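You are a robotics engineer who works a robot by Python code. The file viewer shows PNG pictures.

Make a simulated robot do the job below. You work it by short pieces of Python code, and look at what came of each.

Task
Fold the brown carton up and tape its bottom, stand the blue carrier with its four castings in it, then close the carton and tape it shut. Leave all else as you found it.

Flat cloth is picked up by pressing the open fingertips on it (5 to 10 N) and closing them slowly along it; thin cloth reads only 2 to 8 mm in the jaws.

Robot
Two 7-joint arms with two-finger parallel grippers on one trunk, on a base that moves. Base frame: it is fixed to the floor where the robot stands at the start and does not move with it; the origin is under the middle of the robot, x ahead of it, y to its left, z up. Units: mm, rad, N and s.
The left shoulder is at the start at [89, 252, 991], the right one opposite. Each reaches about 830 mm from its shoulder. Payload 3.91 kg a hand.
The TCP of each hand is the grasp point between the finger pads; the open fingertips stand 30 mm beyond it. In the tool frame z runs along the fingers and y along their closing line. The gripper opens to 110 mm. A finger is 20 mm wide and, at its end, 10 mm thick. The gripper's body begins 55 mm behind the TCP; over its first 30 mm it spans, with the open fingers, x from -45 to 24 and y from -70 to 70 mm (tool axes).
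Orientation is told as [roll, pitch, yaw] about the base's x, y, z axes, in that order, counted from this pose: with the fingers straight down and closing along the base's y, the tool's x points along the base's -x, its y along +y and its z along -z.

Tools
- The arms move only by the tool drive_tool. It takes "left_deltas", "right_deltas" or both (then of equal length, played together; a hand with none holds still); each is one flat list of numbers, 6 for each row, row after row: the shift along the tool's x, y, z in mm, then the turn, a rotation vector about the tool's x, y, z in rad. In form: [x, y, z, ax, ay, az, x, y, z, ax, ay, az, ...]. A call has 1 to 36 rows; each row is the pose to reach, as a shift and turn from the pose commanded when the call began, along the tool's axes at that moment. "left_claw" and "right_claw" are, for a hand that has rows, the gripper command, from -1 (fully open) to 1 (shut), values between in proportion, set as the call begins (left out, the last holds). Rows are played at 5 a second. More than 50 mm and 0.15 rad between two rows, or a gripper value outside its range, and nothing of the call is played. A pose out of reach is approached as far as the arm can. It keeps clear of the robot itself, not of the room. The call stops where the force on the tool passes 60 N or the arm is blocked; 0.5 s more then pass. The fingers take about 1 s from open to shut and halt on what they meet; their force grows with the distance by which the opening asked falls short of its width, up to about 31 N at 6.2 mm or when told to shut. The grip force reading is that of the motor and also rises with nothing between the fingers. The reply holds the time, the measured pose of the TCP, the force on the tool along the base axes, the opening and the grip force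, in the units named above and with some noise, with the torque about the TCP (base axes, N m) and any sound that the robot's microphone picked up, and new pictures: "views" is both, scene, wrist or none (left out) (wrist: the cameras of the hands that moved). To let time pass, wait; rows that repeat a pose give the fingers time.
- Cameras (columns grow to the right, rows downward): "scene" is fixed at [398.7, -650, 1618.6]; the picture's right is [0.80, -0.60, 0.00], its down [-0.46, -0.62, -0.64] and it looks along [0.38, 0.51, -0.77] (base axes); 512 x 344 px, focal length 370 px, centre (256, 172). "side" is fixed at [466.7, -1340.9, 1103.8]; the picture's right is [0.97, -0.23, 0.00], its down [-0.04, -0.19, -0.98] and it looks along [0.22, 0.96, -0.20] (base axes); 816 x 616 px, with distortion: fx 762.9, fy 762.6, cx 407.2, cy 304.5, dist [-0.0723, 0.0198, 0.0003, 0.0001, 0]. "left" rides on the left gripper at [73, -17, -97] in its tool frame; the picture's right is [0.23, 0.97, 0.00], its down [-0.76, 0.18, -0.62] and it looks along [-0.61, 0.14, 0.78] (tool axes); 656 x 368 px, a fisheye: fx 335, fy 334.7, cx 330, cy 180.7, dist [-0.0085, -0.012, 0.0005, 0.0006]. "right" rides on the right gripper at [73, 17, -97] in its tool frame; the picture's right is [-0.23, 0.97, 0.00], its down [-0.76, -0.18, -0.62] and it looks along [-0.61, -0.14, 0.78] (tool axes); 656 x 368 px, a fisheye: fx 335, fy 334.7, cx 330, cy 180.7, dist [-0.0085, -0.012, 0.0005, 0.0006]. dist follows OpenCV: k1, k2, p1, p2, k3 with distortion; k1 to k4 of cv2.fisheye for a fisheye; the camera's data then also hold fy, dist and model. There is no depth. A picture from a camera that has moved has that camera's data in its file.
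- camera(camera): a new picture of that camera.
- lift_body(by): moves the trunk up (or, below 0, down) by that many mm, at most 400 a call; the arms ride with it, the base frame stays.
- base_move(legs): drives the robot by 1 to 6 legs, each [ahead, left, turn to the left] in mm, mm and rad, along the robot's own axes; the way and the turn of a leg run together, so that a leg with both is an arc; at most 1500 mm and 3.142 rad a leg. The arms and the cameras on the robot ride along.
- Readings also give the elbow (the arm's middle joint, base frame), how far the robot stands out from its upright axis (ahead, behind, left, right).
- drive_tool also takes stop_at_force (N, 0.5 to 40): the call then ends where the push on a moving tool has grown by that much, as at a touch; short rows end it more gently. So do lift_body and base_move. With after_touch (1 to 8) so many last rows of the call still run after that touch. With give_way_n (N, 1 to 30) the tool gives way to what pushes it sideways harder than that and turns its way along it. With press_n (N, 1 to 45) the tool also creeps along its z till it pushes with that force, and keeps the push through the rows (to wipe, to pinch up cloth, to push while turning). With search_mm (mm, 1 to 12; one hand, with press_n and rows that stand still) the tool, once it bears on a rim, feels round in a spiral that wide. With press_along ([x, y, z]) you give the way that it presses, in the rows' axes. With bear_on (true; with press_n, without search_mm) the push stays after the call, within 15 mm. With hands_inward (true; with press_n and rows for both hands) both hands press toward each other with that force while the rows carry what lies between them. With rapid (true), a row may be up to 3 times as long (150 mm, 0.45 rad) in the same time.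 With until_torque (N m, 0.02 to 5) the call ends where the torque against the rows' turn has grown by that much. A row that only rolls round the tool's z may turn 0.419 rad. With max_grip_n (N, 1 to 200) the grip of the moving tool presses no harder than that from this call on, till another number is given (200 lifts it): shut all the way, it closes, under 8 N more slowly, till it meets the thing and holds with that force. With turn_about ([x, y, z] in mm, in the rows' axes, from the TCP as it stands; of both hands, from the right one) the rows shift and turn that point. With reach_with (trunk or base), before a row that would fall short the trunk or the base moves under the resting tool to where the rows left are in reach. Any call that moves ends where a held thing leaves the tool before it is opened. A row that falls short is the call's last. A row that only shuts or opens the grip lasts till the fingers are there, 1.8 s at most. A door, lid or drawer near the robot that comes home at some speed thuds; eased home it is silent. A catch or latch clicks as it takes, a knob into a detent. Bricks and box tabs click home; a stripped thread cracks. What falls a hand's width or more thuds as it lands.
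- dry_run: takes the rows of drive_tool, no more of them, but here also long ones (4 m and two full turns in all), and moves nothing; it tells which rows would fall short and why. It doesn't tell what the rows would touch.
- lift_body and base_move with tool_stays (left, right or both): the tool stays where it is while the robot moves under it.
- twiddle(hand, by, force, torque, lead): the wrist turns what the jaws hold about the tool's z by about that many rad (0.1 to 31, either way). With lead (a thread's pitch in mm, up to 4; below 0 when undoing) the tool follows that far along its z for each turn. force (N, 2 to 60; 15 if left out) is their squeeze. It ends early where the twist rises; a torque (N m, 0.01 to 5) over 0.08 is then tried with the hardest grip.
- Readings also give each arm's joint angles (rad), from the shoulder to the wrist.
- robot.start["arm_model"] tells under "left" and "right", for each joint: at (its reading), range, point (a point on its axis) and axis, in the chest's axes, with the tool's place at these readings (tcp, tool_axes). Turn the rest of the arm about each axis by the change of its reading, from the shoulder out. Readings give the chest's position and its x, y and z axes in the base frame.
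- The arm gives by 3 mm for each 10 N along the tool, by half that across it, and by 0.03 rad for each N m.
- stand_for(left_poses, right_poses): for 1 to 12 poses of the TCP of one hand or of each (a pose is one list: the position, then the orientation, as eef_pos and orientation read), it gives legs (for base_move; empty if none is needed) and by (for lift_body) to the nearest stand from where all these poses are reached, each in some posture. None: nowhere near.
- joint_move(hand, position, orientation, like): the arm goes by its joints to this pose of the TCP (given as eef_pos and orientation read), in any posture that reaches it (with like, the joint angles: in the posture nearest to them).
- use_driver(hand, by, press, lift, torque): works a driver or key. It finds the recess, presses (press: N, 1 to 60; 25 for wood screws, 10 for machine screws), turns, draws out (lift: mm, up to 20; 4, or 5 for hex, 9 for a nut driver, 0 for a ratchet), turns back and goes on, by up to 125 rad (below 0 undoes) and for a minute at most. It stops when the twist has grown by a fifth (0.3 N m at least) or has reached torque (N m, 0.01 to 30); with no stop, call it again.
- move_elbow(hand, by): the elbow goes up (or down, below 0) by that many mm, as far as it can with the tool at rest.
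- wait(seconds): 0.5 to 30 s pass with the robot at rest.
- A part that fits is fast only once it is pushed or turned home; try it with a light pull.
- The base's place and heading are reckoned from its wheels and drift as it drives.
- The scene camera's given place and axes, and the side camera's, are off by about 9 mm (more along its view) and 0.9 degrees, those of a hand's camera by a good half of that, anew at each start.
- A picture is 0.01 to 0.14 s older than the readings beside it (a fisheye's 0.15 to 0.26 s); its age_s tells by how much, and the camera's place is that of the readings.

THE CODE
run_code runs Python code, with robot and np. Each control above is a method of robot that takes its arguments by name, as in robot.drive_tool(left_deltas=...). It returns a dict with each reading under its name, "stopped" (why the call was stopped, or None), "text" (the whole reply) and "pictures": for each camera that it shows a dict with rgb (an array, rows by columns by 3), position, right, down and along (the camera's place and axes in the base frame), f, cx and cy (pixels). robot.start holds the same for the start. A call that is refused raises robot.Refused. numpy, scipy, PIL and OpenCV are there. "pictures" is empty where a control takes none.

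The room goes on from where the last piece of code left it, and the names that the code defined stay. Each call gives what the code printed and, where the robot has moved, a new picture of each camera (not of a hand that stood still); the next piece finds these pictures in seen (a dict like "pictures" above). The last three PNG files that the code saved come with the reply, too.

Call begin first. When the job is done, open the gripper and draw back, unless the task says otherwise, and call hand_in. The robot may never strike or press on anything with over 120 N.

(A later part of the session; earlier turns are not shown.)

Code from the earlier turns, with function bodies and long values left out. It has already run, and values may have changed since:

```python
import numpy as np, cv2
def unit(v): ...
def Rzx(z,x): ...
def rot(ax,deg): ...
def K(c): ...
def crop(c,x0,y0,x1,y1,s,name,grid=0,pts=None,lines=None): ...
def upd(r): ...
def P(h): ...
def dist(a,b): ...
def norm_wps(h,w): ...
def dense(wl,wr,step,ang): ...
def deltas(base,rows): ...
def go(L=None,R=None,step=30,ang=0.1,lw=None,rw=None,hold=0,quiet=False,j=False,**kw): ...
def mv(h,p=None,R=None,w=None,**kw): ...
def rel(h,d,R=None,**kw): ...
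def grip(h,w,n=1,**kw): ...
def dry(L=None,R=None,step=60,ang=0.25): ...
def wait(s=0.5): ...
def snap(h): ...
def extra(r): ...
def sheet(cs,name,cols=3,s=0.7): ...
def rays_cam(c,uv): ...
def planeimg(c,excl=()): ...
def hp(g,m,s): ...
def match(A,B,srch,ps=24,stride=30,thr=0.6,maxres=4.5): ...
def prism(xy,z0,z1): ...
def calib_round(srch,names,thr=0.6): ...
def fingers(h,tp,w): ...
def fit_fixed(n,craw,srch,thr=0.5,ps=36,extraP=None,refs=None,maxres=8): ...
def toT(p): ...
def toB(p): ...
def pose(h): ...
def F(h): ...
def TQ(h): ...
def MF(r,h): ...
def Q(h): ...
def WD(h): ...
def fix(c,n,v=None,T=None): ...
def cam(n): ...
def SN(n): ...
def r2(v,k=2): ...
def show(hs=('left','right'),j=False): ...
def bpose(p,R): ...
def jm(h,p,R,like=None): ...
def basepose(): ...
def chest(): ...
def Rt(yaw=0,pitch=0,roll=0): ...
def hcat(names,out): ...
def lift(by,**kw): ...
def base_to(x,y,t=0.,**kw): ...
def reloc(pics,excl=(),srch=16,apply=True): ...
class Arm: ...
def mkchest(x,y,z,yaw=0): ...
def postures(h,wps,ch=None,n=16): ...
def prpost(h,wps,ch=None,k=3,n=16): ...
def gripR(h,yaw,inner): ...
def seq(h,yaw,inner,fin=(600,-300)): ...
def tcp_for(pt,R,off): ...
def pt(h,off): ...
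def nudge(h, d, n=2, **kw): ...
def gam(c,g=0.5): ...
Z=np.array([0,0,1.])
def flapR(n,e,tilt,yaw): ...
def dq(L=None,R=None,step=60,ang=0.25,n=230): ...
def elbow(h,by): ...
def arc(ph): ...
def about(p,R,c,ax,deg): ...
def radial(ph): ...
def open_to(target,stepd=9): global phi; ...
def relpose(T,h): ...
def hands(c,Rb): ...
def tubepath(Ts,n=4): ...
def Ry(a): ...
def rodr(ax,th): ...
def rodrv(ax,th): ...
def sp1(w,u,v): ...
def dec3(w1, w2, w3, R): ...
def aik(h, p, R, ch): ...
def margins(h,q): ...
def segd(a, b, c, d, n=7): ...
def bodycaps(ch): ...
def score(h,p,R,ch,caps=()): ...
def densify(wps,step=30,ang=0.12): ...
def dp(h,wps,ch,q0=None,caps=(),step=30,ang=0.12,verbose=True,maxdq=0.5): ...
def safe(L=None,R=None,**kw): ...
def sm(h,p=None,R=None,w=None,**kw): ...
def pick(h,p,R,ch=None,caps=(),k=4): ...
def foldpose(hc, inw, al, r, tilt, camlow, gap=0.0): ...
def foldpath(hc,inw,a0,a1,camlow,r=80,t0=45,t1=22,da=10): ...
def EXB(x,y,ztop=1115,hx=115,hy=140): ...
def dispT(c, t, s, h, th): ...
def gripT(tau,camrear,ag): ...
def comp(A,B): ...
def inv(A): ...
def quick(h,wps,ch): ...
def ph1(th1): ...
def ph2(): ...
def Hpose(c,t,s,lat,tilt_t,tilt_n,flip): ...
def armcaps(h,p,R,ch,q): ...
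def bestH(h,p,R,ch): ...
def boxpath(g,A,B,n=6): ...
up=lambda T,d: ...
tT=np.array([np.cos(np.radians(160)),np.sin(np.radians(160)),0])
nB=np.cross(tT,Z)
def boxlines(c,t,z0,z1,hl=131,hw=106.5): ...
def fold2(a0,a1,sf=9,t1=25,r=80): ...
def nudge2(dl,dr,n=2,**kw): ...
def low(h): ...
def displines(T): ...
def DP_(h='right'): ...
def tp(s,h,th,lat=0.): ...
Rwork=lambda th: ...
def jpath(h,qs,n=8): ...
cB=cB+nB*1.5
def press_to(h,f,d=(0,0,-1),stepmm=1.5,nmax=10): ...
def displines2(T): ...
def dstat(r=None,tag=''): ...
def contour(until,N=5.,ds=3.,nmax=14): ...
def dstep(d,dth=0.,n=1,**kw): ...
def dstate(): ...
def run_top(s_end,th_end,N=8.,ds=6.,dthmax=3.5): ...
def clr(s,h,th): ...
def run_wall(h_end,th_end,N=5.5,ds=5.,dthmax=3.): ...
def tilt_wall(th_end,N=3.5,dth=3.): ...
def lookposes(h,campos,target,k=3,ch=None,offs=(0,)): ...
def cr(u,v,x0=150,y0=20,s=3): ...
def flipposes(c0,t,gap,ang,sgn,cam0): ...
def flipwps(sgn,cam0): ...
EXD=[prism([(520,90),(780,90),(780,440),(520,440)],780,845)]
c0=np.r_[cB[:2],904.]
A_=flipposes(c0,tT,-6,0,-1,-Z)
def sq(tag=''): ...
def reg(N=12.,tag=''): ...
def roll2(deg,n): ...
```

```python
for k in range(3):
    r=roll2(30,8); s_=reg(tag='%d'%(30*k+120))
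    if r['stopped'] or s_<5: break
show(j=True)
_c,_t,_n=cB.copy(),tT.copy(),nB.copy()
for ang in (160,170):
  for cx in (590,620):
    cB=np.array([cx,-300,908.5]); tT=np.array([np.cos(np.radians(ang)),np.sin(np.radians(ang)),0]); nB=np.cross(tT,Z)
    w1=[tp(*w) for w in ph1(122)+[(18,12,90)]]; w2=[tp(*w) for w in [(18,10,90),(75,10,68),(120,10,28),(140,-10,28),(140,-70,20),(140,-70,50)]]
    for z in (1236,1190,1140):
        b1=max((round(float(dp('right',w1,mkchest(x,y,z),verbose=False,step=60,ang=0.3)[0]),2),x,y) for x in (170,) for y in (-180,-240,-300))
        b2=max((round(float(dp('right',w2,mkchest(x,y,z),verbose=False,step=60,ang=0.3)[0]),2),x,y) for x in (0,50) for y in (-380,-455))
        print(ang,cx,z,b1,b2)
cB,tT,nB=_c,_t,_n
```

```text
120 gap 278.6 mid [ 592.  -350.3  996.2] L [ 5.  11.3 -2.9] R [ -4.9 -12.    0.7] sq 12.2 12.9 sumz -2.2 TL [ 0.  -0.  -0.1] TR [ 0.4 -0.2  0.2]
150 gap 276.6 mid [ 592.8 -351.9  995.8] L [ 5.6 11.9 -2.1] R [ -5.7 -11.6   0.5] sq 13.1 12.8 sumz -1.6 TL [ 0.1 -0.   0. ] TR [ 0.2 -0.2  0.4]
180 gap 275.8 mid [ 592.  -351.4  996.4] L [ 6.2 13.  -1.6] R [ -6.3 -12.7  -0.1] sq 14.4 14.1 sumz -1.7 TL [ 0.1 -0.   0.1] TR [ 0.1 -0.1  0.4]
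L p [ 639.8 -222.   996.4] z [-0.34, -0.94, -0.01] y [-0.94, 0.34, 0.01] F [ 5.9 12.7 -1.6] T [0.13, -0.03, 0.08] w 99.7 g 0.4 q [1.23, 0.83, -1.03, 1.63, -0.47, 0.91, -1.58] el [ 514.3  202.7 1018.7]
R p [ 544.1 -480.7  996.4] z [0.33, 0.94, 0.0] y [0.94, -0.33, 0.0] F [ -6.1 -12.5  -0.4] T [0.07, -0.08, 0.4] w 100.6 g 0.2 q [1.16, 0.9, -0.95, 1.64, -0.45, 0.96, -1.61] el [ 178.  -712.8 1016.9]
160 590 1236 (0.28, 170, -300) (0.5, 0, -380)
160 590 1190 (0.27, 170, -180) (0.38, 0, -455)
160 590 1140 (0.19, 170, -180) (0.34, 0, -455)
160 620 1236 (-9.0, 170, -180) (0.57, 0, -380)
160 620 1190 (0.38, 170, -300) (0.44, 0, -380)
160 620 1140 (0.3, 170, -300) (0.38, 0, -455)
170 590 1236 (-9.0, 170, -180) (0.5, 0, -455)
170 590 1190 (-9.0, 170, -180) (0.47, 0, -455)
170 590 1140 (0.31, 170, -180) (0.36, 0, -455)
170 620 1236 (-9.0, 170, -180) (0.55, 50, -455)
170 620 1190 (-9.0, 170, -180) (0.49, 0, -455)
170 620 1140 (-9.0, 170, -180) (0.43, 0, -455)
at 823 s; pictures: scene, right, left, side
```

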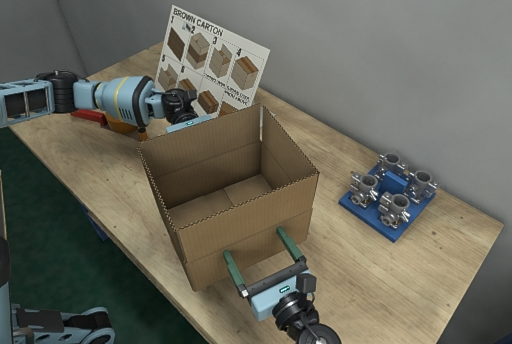

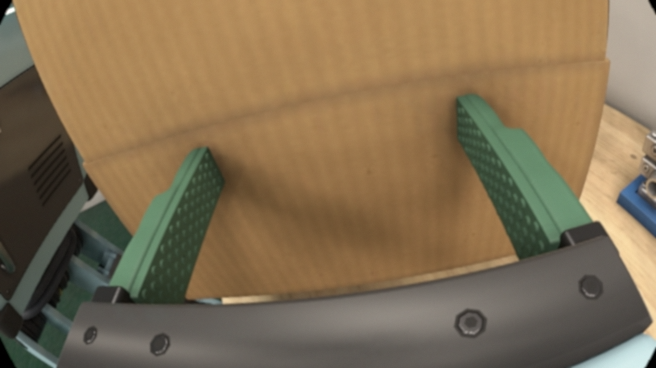

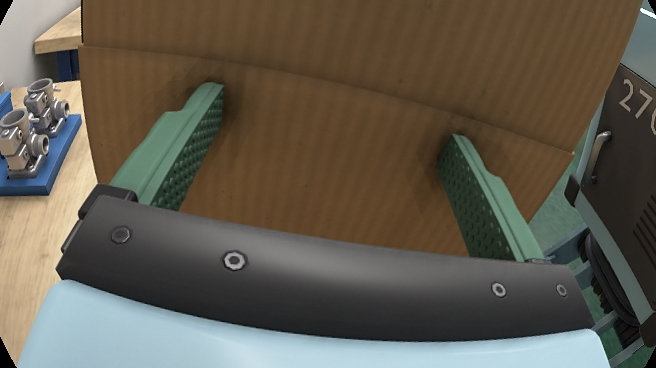

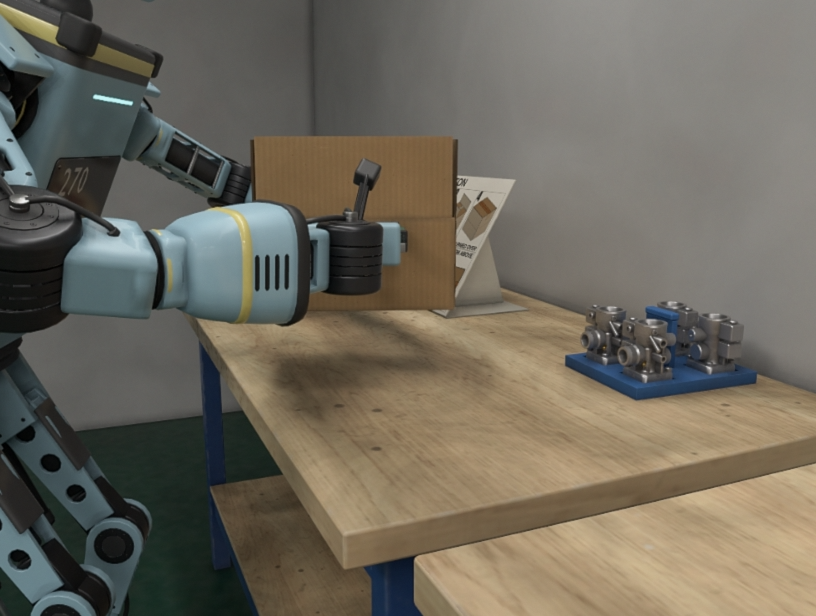

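```python
d=np.array([3,20,-50.]); nudge2(d,d,8); reg()
d=np.array([0,0,-45.]); nudge2(d,d,8); reg()
show(j=True)
d=np.array([0,0,-26.]); r=nudge2(d,d,20,stop_at_force=3); sq()
```

```text
gap 276.4 mid [ 596.2 -330.9  946.8] L [ 5.7 10.5 -1.6] R [ -5.2 -10.7  -0.5] sq 11.9 11.8 sumz -2.1 TL [0.1 0.  0. ] TR [ 0.1 -0.1  0.3]
 gap 276.6 mid [ 595.  -329.8  902.8] L [ 5.3 11.1 -1.3] R [ -5.2 -11.1   0. ] sq 12.3 12.2 sumz -1.3 TL [ 0.1 -0.   0. ] TR [ 0.1 -0.1  0.3]
L p [ 642.6 -200.   903.1] z [-0.34, -0.94, -0.01] y [-0.94, 0.34, 0.01] F [ 5.1 11.1 -2.2] T [0.12, -0.01, 0.04] w 99.7 g 0.1 q [1.1, 0.76, -1.03, 1.43, -0.46, 1.04, -1.8] el [496.1 192.7 983.9]
R p [ 547.4 -459.6  902.6] z [0.34, 0.94, 0.0] y [0.94, -0.34, 0.0] F [ -5.7 -11.2   0.5] T [0.1, -0.08, 0.28] w 100.6 g 0.8 q [1.05, 0.77, -0.99, 1.47, -0.48, 1.0, -1.8] el [ 186.6 -683.7  976.3]
  >> stopped in row 15 (left hand): the force on the tool changed by as much as was asked; the commanded pose now lies on the row's line, as far along as the tool got
 gap 276.8 mid [ 596.1 -331.8  886.4] L [ 0.8  0.8 -0.4] R [-0.1 -1.1  0.9] sq 1.0 1.0 sumz 0.5 TL [-0.  0.  0.] TR [0.1 0.  0. ]
at 832 s; pictures: scene, right, left, side
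```

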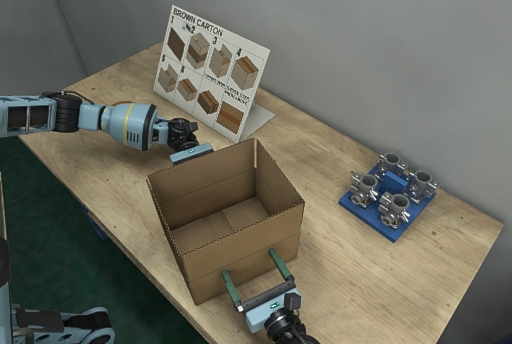

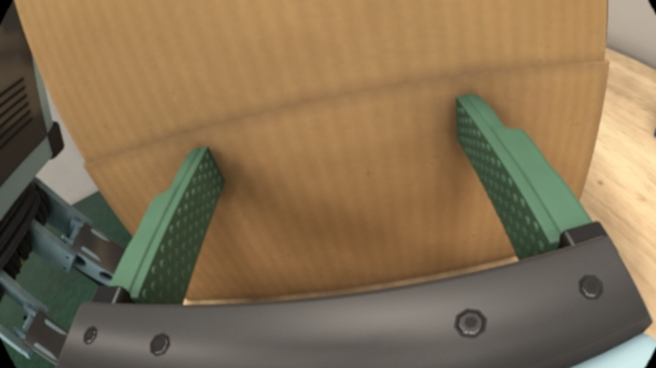

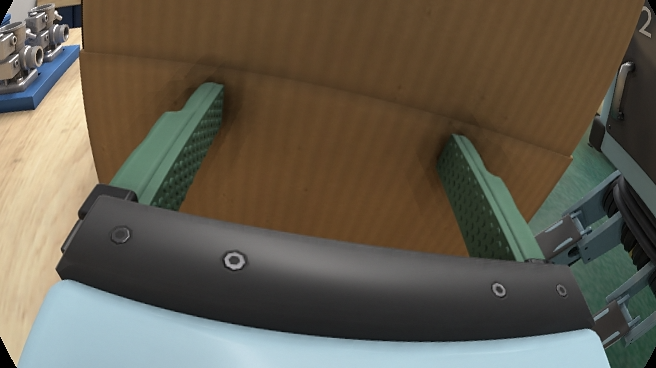

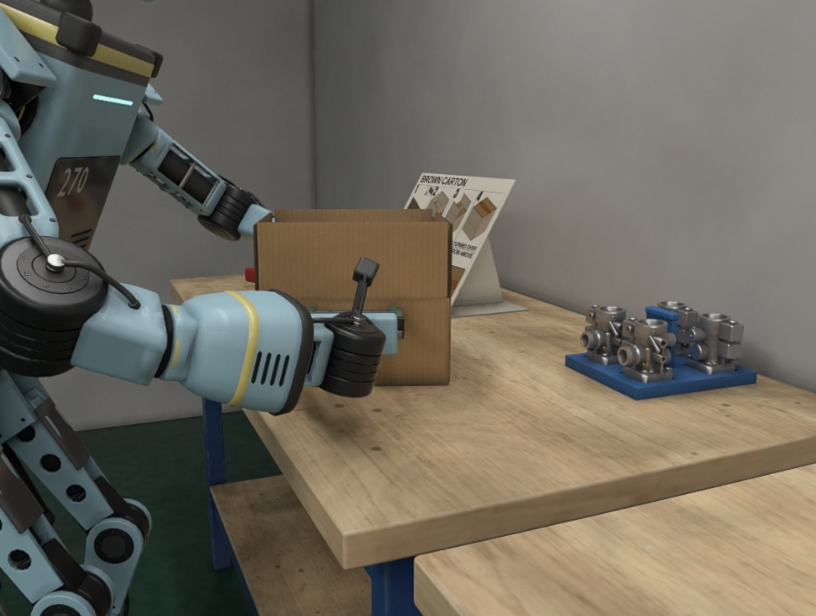

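```python
cmid=(P('left')+P('right'))/2
nudge2(nB*12+Z*1,-nB*12+Z*1,4); sq()
A_=flipposes(np.r_[cmid[:2],930.],tT,35,180,-1,-Z); B_p=flipposes(np.r_[cmid[:2],1190.],tT,50,180,-1,-Z)
safe(L=[A_[0],B_p[0]],R=[A_[1],B_p[1]],step=25,j=True); wait(0.5)
cB=np.r_[cmid[:2],908.5]
cl,crr=cam('left'),cam('right')
Ls=boxlines(cB,tT,779.5,1008.5)
crop(cl,0,0,656,368,2,'a.png',lines=Ls); crop(crr,0,0,656,368,2,'b.png',lines=Ls)
```

```text
gap 302.3 mid [ 596.1 -331.1  886.3] L [ 0.2  0.1 -0.2] R [ 0.2 -0.2 -0.2] sq 0.2 0.1 sumz -0.4 TL [-0.  0.  0.] TR [0. 0. 0.]
L p [ 661.2 -156.  1190. ] z [-0.34, -0.94, -0.0] y [-0.94, 0.34, 0.0] F [-0.2  0.  -0.3] T [0.0, 0.02, 0.0] w 99.9 g 0.2 q [1.53, 1.0, -0.91, 1.72, -0.4, 1.01, -1.21] el [ 527.5  242.5 1104.7]
R p [ 530.9 -507.6 1189.2] z [0.34, 0.94, -0.0] y [0.94, -0.34, -0.0] F [-0.6  0.8  1.8] T [0.01, -0.01, 0.02] w 100.4 g 0.0 q [1.49, 1.03, -0.87, 1.77, -0.42, 0.97, -1.19] el [ 176.7 -741.8 1103. ]
at 837 s; pictures: scene, right, left, side, a.png, b.png
```

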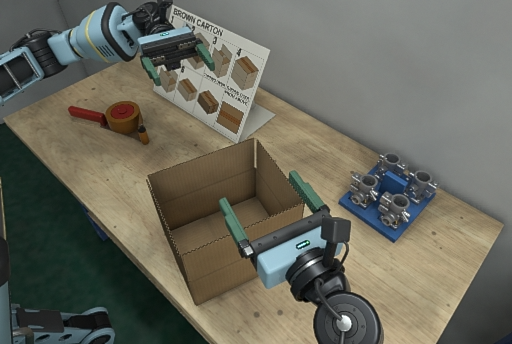

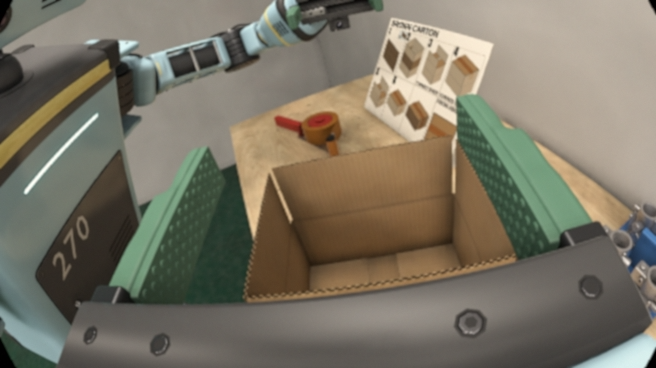

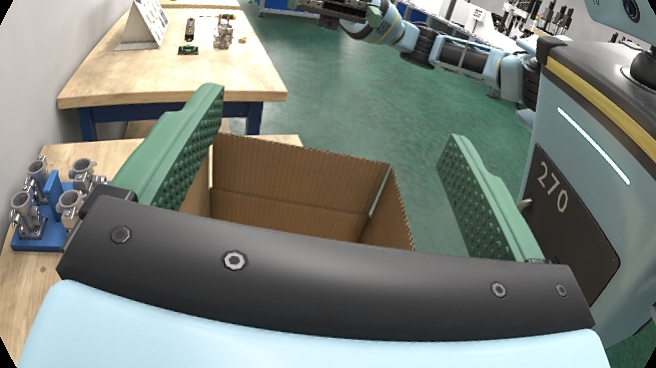

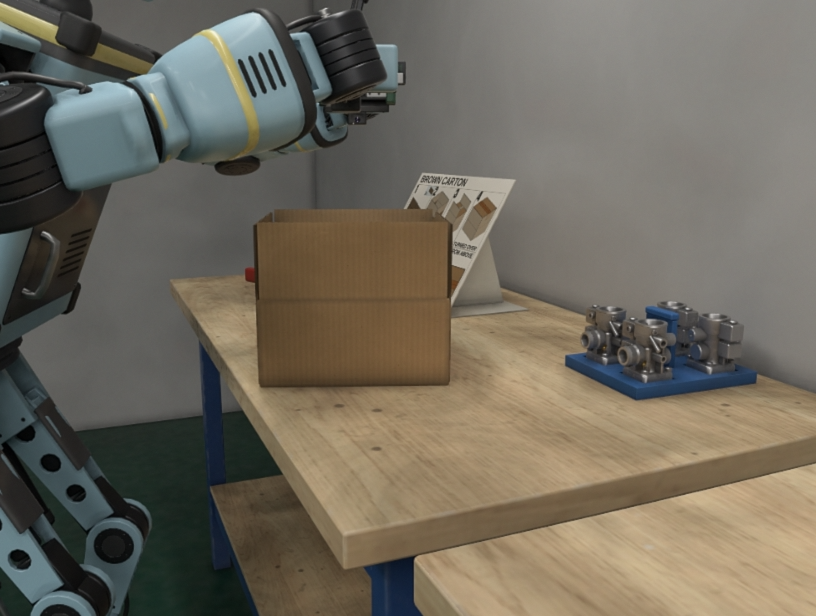

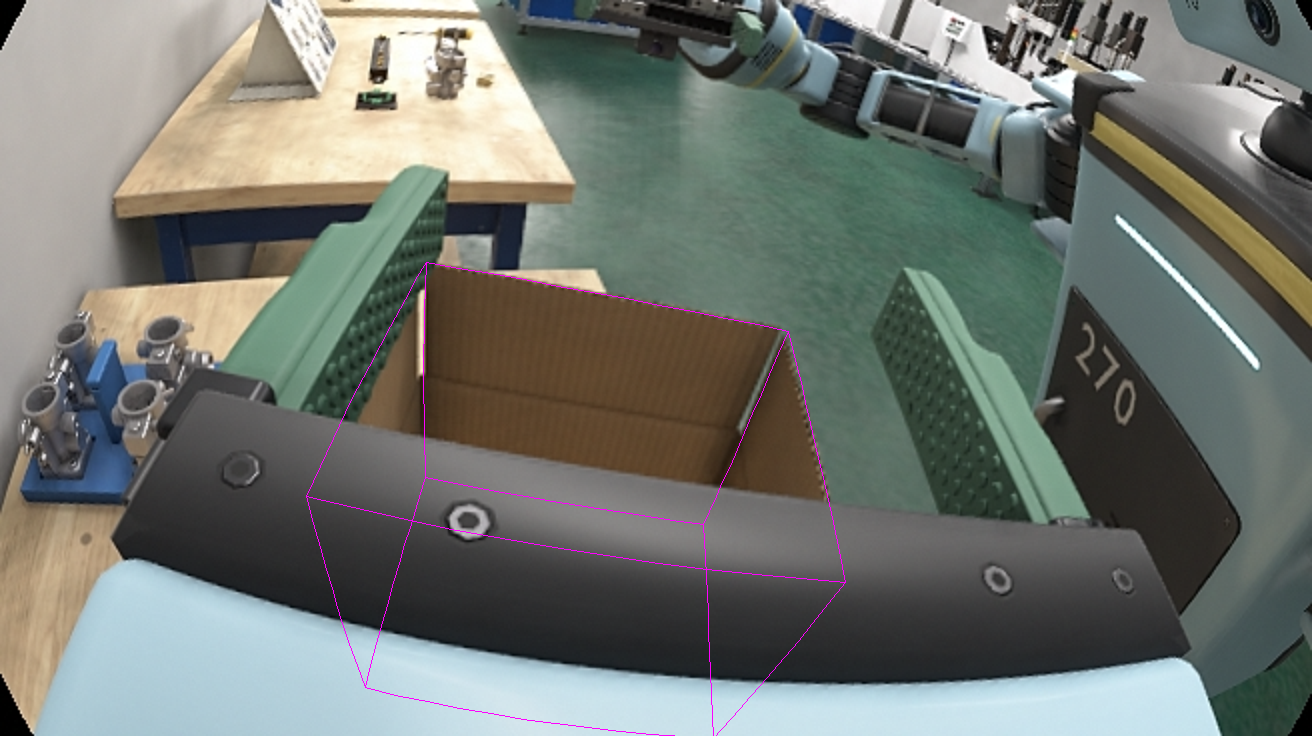

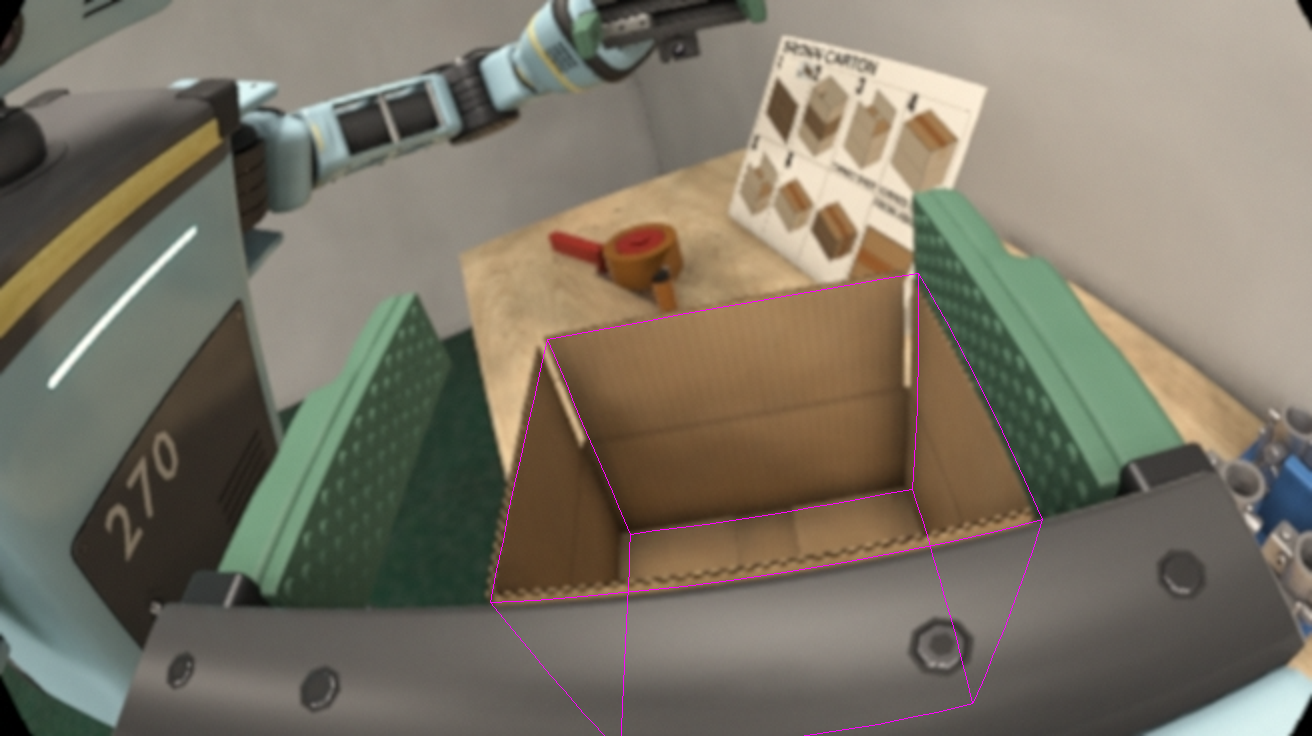

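```python
hp_=np.array([993,-550,860.])
for camdir in (1,-1):
    Rg=Rzx(-Z,[0,camdir,0]); Rb=Rzx(-Z,nB*camdir)
    wps=[(hp_+Z*60,Rg),(hp_,Rg),(hp_+Z*40,Rg),(np.array([860,-560,1000.]),Rg),(np.array([820,-560,1120.]),Rg),(np.r_[cB[:2],1120.],Rb),(np.r_[cB[:2],866.],Rb)]
    for yaw,bx in ((15,225),(25,210),(35,190),(45,170)):
        for z in (1060,1120,1180):
            best=(-9,)
            for by in (-250,-330,-410):
                ch=mkchest(bx,by,z,yaw); v=dp('right',wps,ch,verbose=False,step=70,ang=0.3)[0]; v1=dp('right',wps[:3],ch,verbose=False,step=70,ang=0.3)[0]
                best=max(best,(round(float(v1),2),round(float(v),2),by))
            print(camdir,yaw,bx,z,best)
```

```text
1 15 225 1060 (0.48, -0.08, -250)
1 15 225 1120 (0.38, -8.0, -330)
1 15 225 1180 (-9.0, -9.0, -250)
1 25 210 1060 (0.54, -9.0, -250)
1 25 210 1120 (0.6, -9.0, -250)
1 25 210 1180 (0.39, 0.18, -330)
1 35 190 1060 (0.53, -0.11, -410)
1 35 190 1120 (0.62, 0.02, -330)
1 35 190 1180 (0.61, 0.21, -410)
1 45 170 1060 (0.59, -9.0, -250)
1 45 170 1120 (0.64, 0.11, -410)
1 45 170 1180 (0.66, 0.16, -410)
-1 15 225 1060 (0.48, -0.07, -250)
-1 15 225 1120 (0.38, -8.0, -330)
-1 15 225 1180 (-9.0, -9.0, -250)
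-1 25 210 1060 (0.54, -9.0, -250)
-1 25 210 1120 (0.6, -9.0, -250)
-1 25 210 1180 (0.39, 0.18, -330)
-1 35 190 1060 (0.53, -0.11, -410)
-1 35 190 1120 (0.62, 0.02, -330)
-1 35 190 1180 (0.61, 0.21, -410)
-1 45 170 1060 (0.59, -9.0, -250)
-1 45 170 1120 (0.64, 0.11, -410)
-1 45 170 1180 (0.66, 0.16, -410)
at 837 s; pictures: none, as the robot has not moved
```

```python
bx,by,bt=basepose(); Rb_=rot(Z,np.degrees(bt)); B0=np.array([bx,by,0])
pl=B0+Rb_@np.array([420,300,1170.]); Rl=Rb_@Rzx([0.35,-0.15,-0.92],[-1,0,0])
pr=B0+Rb_@np.array([520,-330,1200.]); Rr=Rb_@rot(Z,-32)@Rzx([0.3,0,-0.95],[0,1,0])
pick('left',pl,Rl); pick('right',pr,Rr)
print(dq(L=(pl,Rl)),dq(R=(pr,Rr)))
dp('left',[pose('left'),(pl,Rl)],chest(),q0=Q('left'),verbose=2); dp('right',[pose('right'),(pr,Rr)],chest(),q0=Q('right'),verbose=2)
```

```text
0.35 [2.27, 1.23, -1.31, 2.16, 1.75, -1.63, 1.01] [ 485.  294. 1221.]
   0.35 [2.27, 1.23, -1.31, 2.16, -1.39, 1.63, -2.13] [ 485.  294. 1221.]
   0.35 [-0.7, 1.9, 1.63, 2.16, 1.78, -1.56, 1.0] [ 476.  298. 1237.]
   0.35 [-0.7, 1.9, 1.63, 2.16, -1.36, 1.56, -2.14] [ 476.  298. 1237.]
   0.3 [-0.47, 2.26, 1.24, 1.69, -1.41, 1.66, -0.28] [ 195. -712. 1316.]
   0.29 [2.67, 0.88, -1.9, 1.69, -1.41, 1.66, -0.28] [ 195. -712. 1316.]
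   0.19 [-0.21, 2.36, 0.85, 1.69, 1.91, -1.45, 2.81] [ 179. -684. 1368.]
   0.15 [2.81, 0.84, -2.11, 1.69, 1.82, -1.56, 2.84] [ 186. -700. 1343.]
[9 rows] every row is in reach [7 rows] every row is in reach
left margin 0.35
     [1.64, 1.04, -1.07, 1.72, -0.3, 0.98, -1.29] [ 526.  249. 1124.]
     [2.44, 1.24, -1.51, 2.16, -1.36, 1.56, -2.14] [ 476.  298. 1237.]
right margin 0.29
     [1.62, 1.08, -1.06, 1.77, -0.29, 0.94, -1.3] [ 171. -749. 1124.]
     [2.67, 0.88, -1.9, 1.69, -1.41, 1.66, -0.28] [ 195. -712. 1316.]
at 837 s; pictures: scene, side
```

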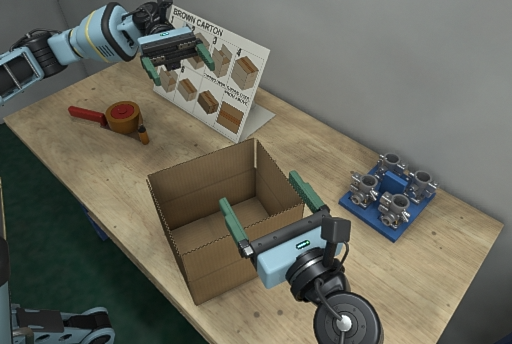

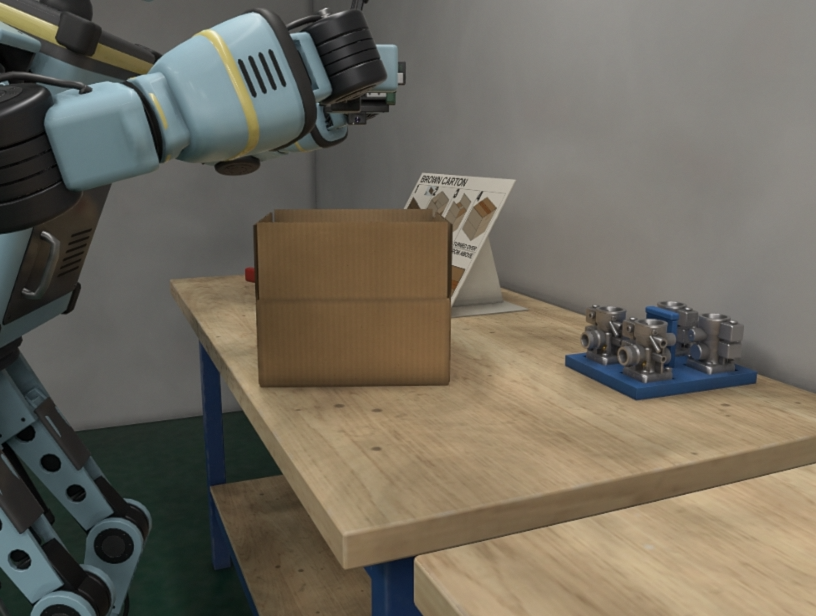

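```python
safe(L=(pl,Rl),R=(pr,Rr),lw=50,rw=50,step=30,j=True)
base_to(120,-320,np.radians(32))
wait(0.5); EXN=EXB(cB[0],cB[1],1015,165,150)
cl,crr=cam('left'),cam('right'); reloc([cl,crr],EXN+EXD,srch=24); print(basepose()); show(j=True)
```

```text
L p [ 623.7  -23.7 1170.4] z [0.28, -0.26, -0.92] y [0.32, 0.93, -0.16] F [ 0.  -0.4 -0.3] T [-0.0, -0.03, 0.01] w 50.6 g 0.0 q [1.93, 1.17, -0.93, 2.17, -1.46, 1.76, -2.11] el [ 502.   282.1 1189.6]
R p [ 513.7 -651.9 1200.3] z [0.19, -0.24, -0.95] y [0.6, -0.74, 0.3] F [-0.3 -0.2  0.4] T [-0.05, 0.03, -0.01] w 50.2 g 0.0 q [2.37, 0.9, -1.5, 1.7, -1.58, 1.86, -0.26] el [ 218.2 -724.9 1268.6]
base [120.837, -309.347, 0.555] out [567.0, 280.0, 624.0, 565.0]
reloc n 210 inl 0.99 shift [-1.1  2. ] yaw deg 0.7 at [ 786.4 -163.6] spread [186.9 468.6]
(np.float64(121.5852576943034), np.float64(-315.8098271418521), np.float64(0.567047694858393))
L p [ 311.7  156.3 1169.6] z [0.37, 0.06, -0.93] y [-0.53, 0.83, -0.16] F [ 0.   0.  -0.1] T [-0.0, -0.01, 0.02] w 50.6 g 0.0 q [1.93, 1.17, -0.93, 2.17, -1.46, 1.76, -2.11] el [   0.1  251.8 1190.1]
R p [ 731.6 -320.4 1201.2] z [0.3, -0.0, -0.95] y [0.95, 0.01, 0.3] F [-0.2 -0.1  1. ] T [0.01, -0.0, 0.0] w 50.2 g 0.1 q [2.37, 0.9, -1.5, 1.7, -1.58, 1.86, -0.26] el [ 604.  -597.7 1269.2]
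at 848 s; pictures: scene, right, left, side
```

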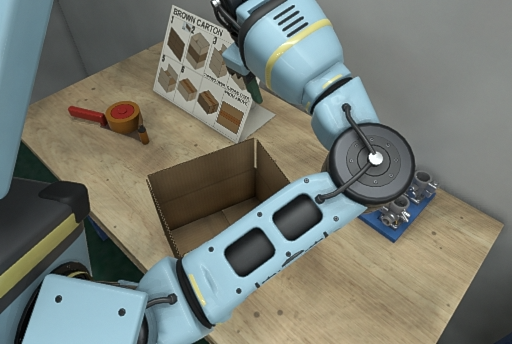

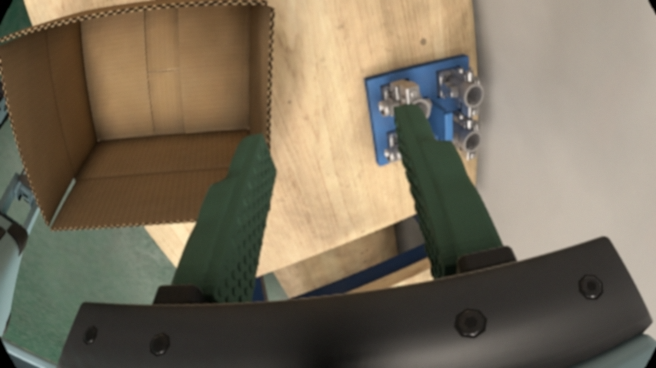

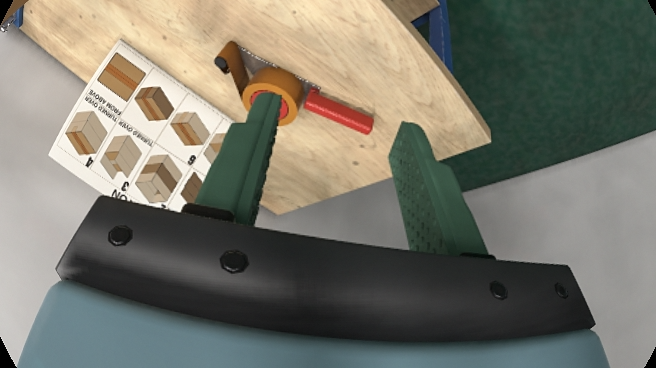

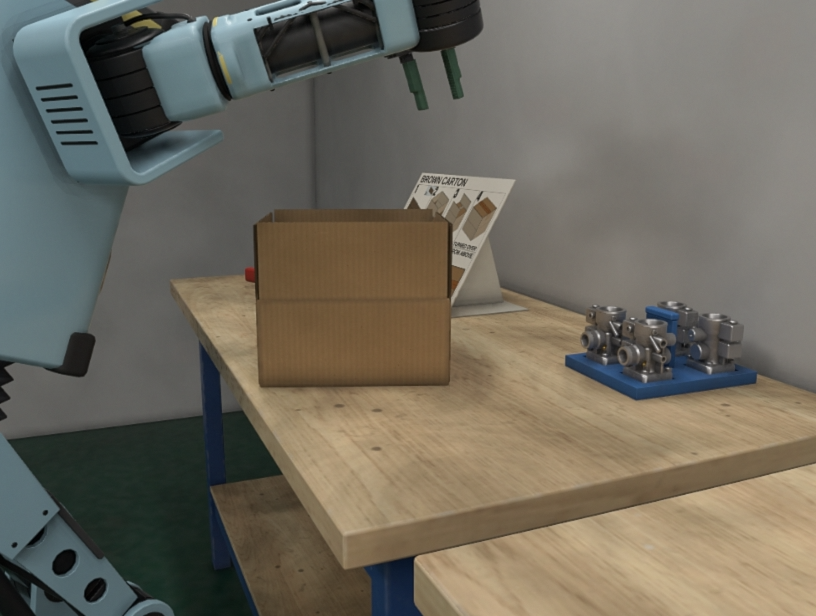

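```python
base_to(195,-330,np.radians(35)); lift(-35)
wait(0.5); cl,crr=cam('left'),cam('right'); reloc([cl,crr],EXN+EXD,srch=16); print(basepose()); show(j=True)
```

```text
base [190.512, -336.474, 0.603] out [568.0, 280.0, 624.0, 565.0]
chest [ 229.  -308.8 1144.9] pitch 26.8 travel [-401.0, 113.0] out [568.0, 291.0, 614.0, 569.0]
reloc n 232 inl 1.0 shift [ 0.2 -1.1] yaw deg -0.07 at [ 817.4 -139.2] spread [209.5 438. ]
(np.float64(190.642479532802), np.float64(-336.8085418233403), np.float64(0.6018410731436655))
L p [ 366.6  150.5 1135.2] z [0.37, 0.07, -0.92] y [-0.56, 0.81, -0.16] F [ 0.8 -0.2 -0.2] T [-0.03, -0.01, 0.0] w 50.6 g 0.0 q [1.75, 1.06, -0.58, 2.19, -1.5, 1.95, -2.07] el [  83.   242.4 1112.2]
R p [ 806.1 -309.2 1164.7] z [0.3, 0.01, -0.95] y [0.95, 0.05, 0.3] F [ 0.6 -0.7 -0.2] T [-0.02, 0.07, -0.03] w 50.2 g 0.0 q [2.25, 0.89, -1.21, 1.73, -1.67, 2.01, -0.24] el [ 709.6 -581.2 1196.8]
at 851 s; pictures: scene, right, left, side
```

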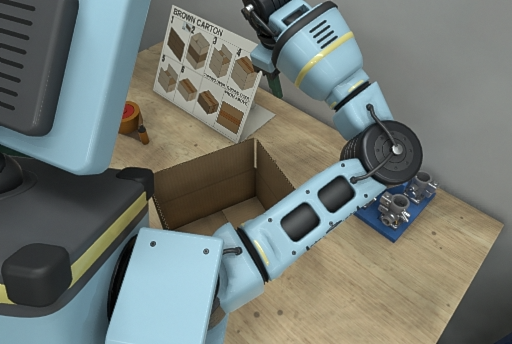

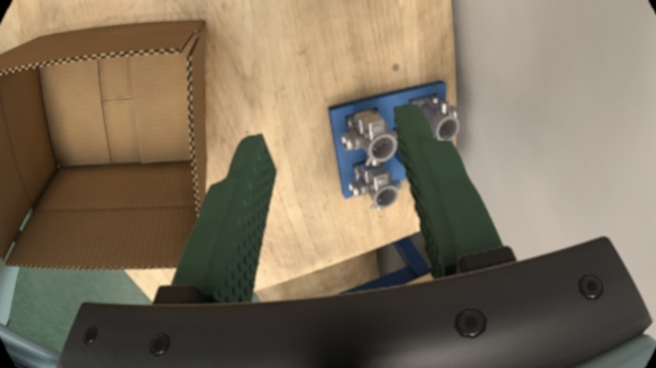

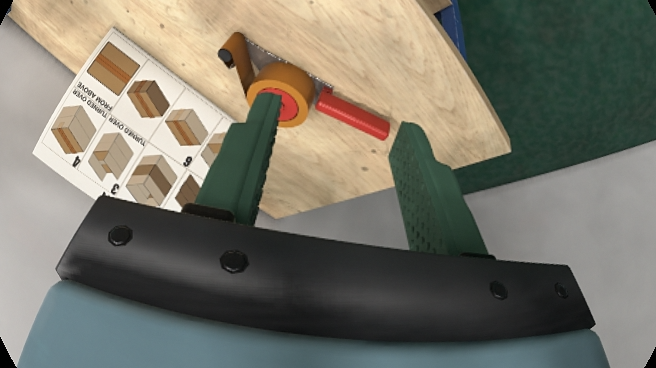

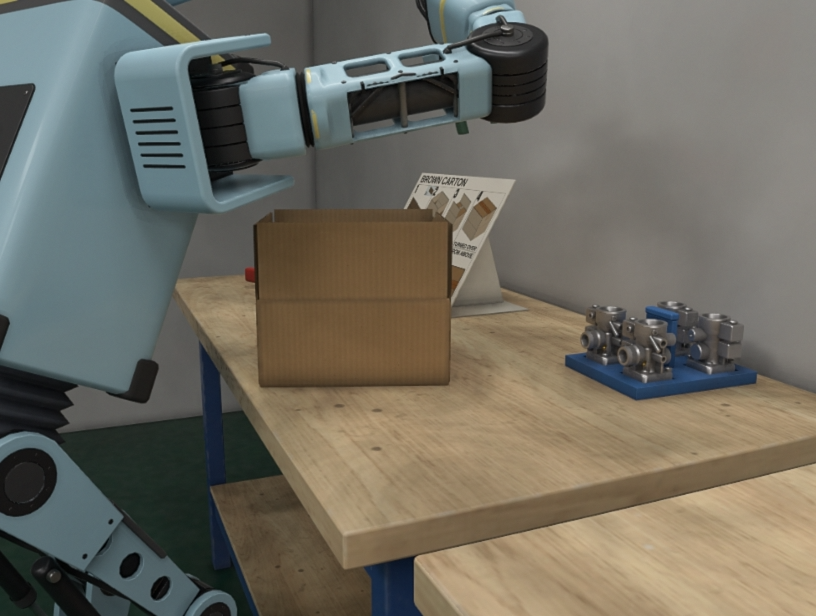

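```python
Rg=Rzx(-Z,[0,1,0])
r=sm('right',[(np.array([900,-470,1080.]),Rzx([0.15,0,-1],[0,1,0])),(np.array([990,-570,985.]),Rg)],w=70,step=25,j=True); wait(0.6)
c1=cam('right'); crop(c1,150,0,510,300,3.4,'a.png')
```

```text
R p [ 988.7 -571.2  986.7] z [-0.0, -0.01, -1.0] y [1.0, 0.0, -0.0] F [-1.1  0.2  0.5] T [-0.0, -0.01, 0.02] w 70.0 g 0.0 q [2.09, 1.12, -1.52, 0.86, -1.62, 1.66, -1.23] el [ 688.9 -646.4 1148.6]
at 856 s; pictures: scene, right, side, a.png
```

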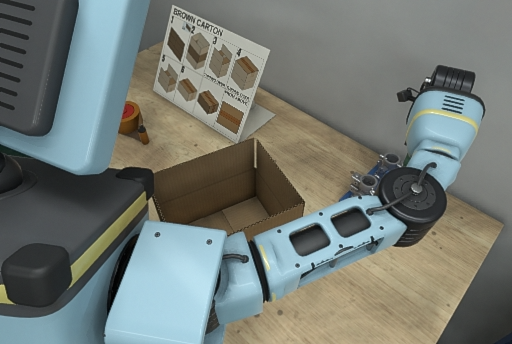

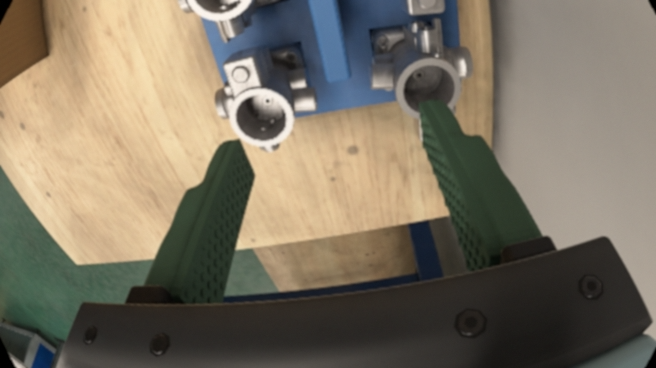

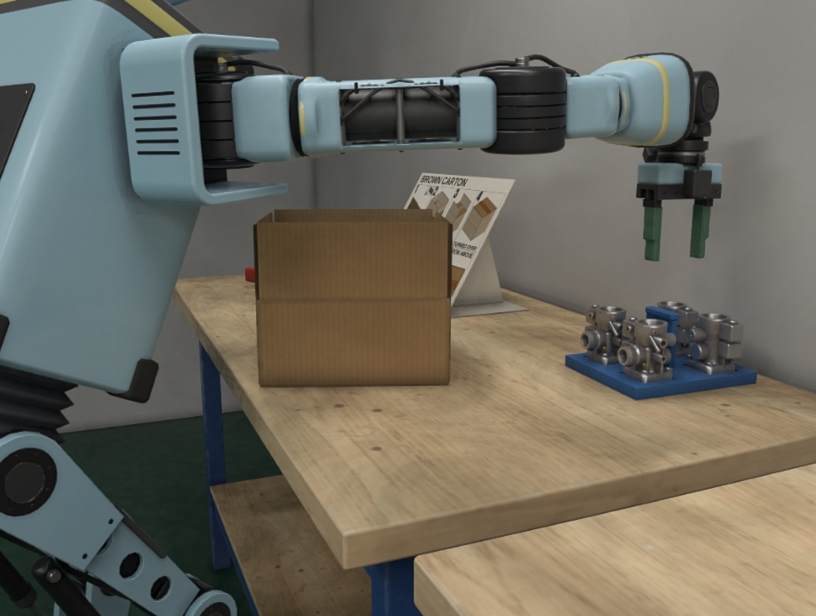

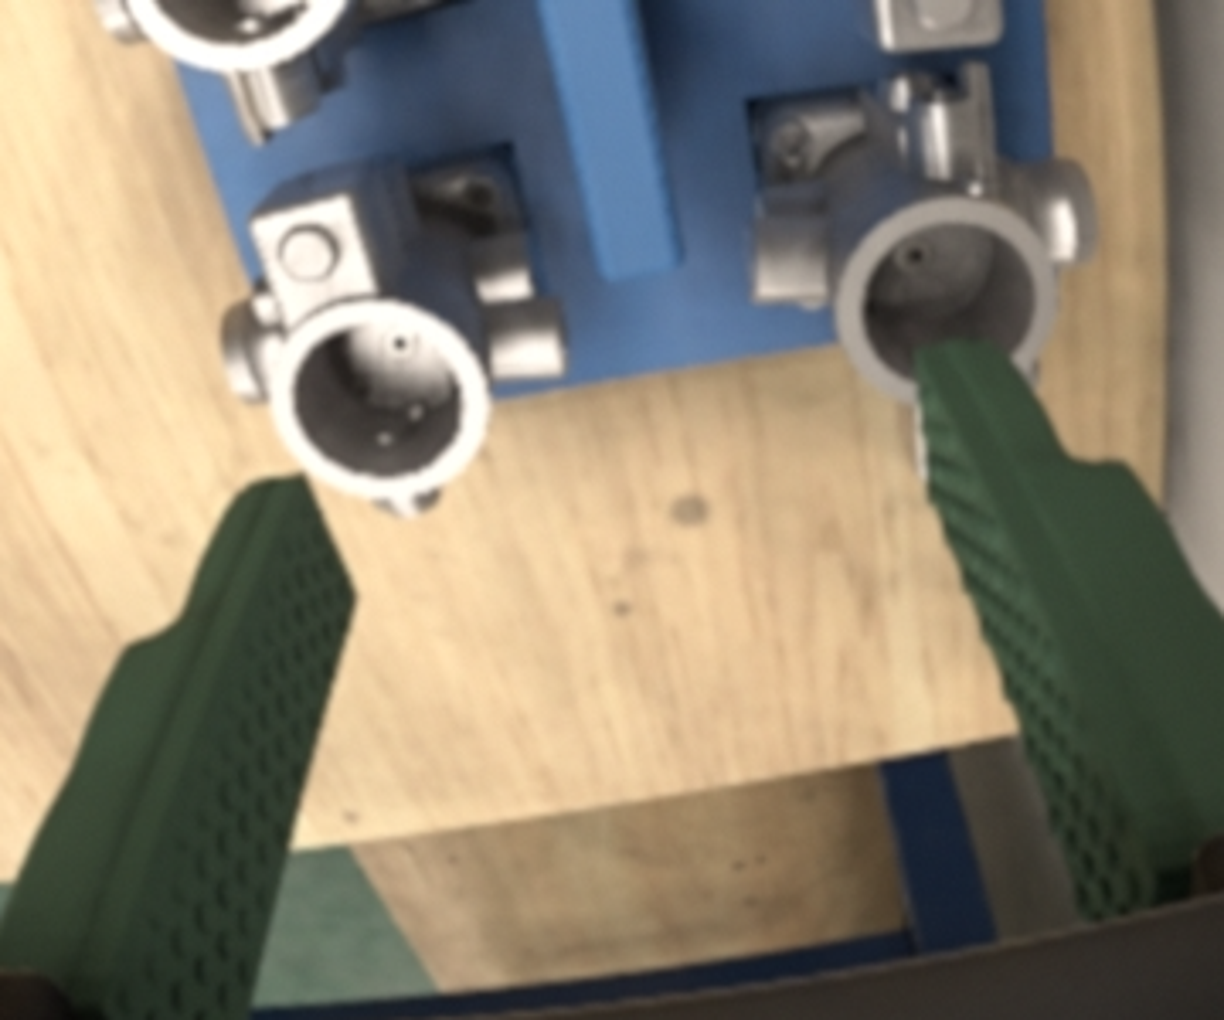

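```python
sm('right',np.array([985,-490,985.]),Rg,step=20); wait(0.6); c2=cam('right')
sm('right',np.array([985,-420,985.]),Rg,step=20); wait(0.6); c3=cam('right')
crop(c2,180,0,500,280,3.6,'a.png'); crop(c3,180,20,500,300,3.6,'b.png')
cs=cam('side'); crop(cs,555,290,765,410,6,'c.png')
```

```text
R p [ 984.8 -489.   984.2] z [0.0, 0.01, -1.0] y [1.0, 0.0, 0.0] F [ 0.6 -0.3 -0.7] T [-0.01, 0.01, 0.01] w 70.0 g 0.0
R p [ 987.1 -420.1  985. ] z [0.0, -0.0, -1.0] y [1.0, 0.0, 0.0] F [-0.5  0.2  0.3] T [0.01, -0.0, 0.0] w 70.0 g 0.1
at 859 s; pictures: scene, right, side, a.png, b.png, c.png
```

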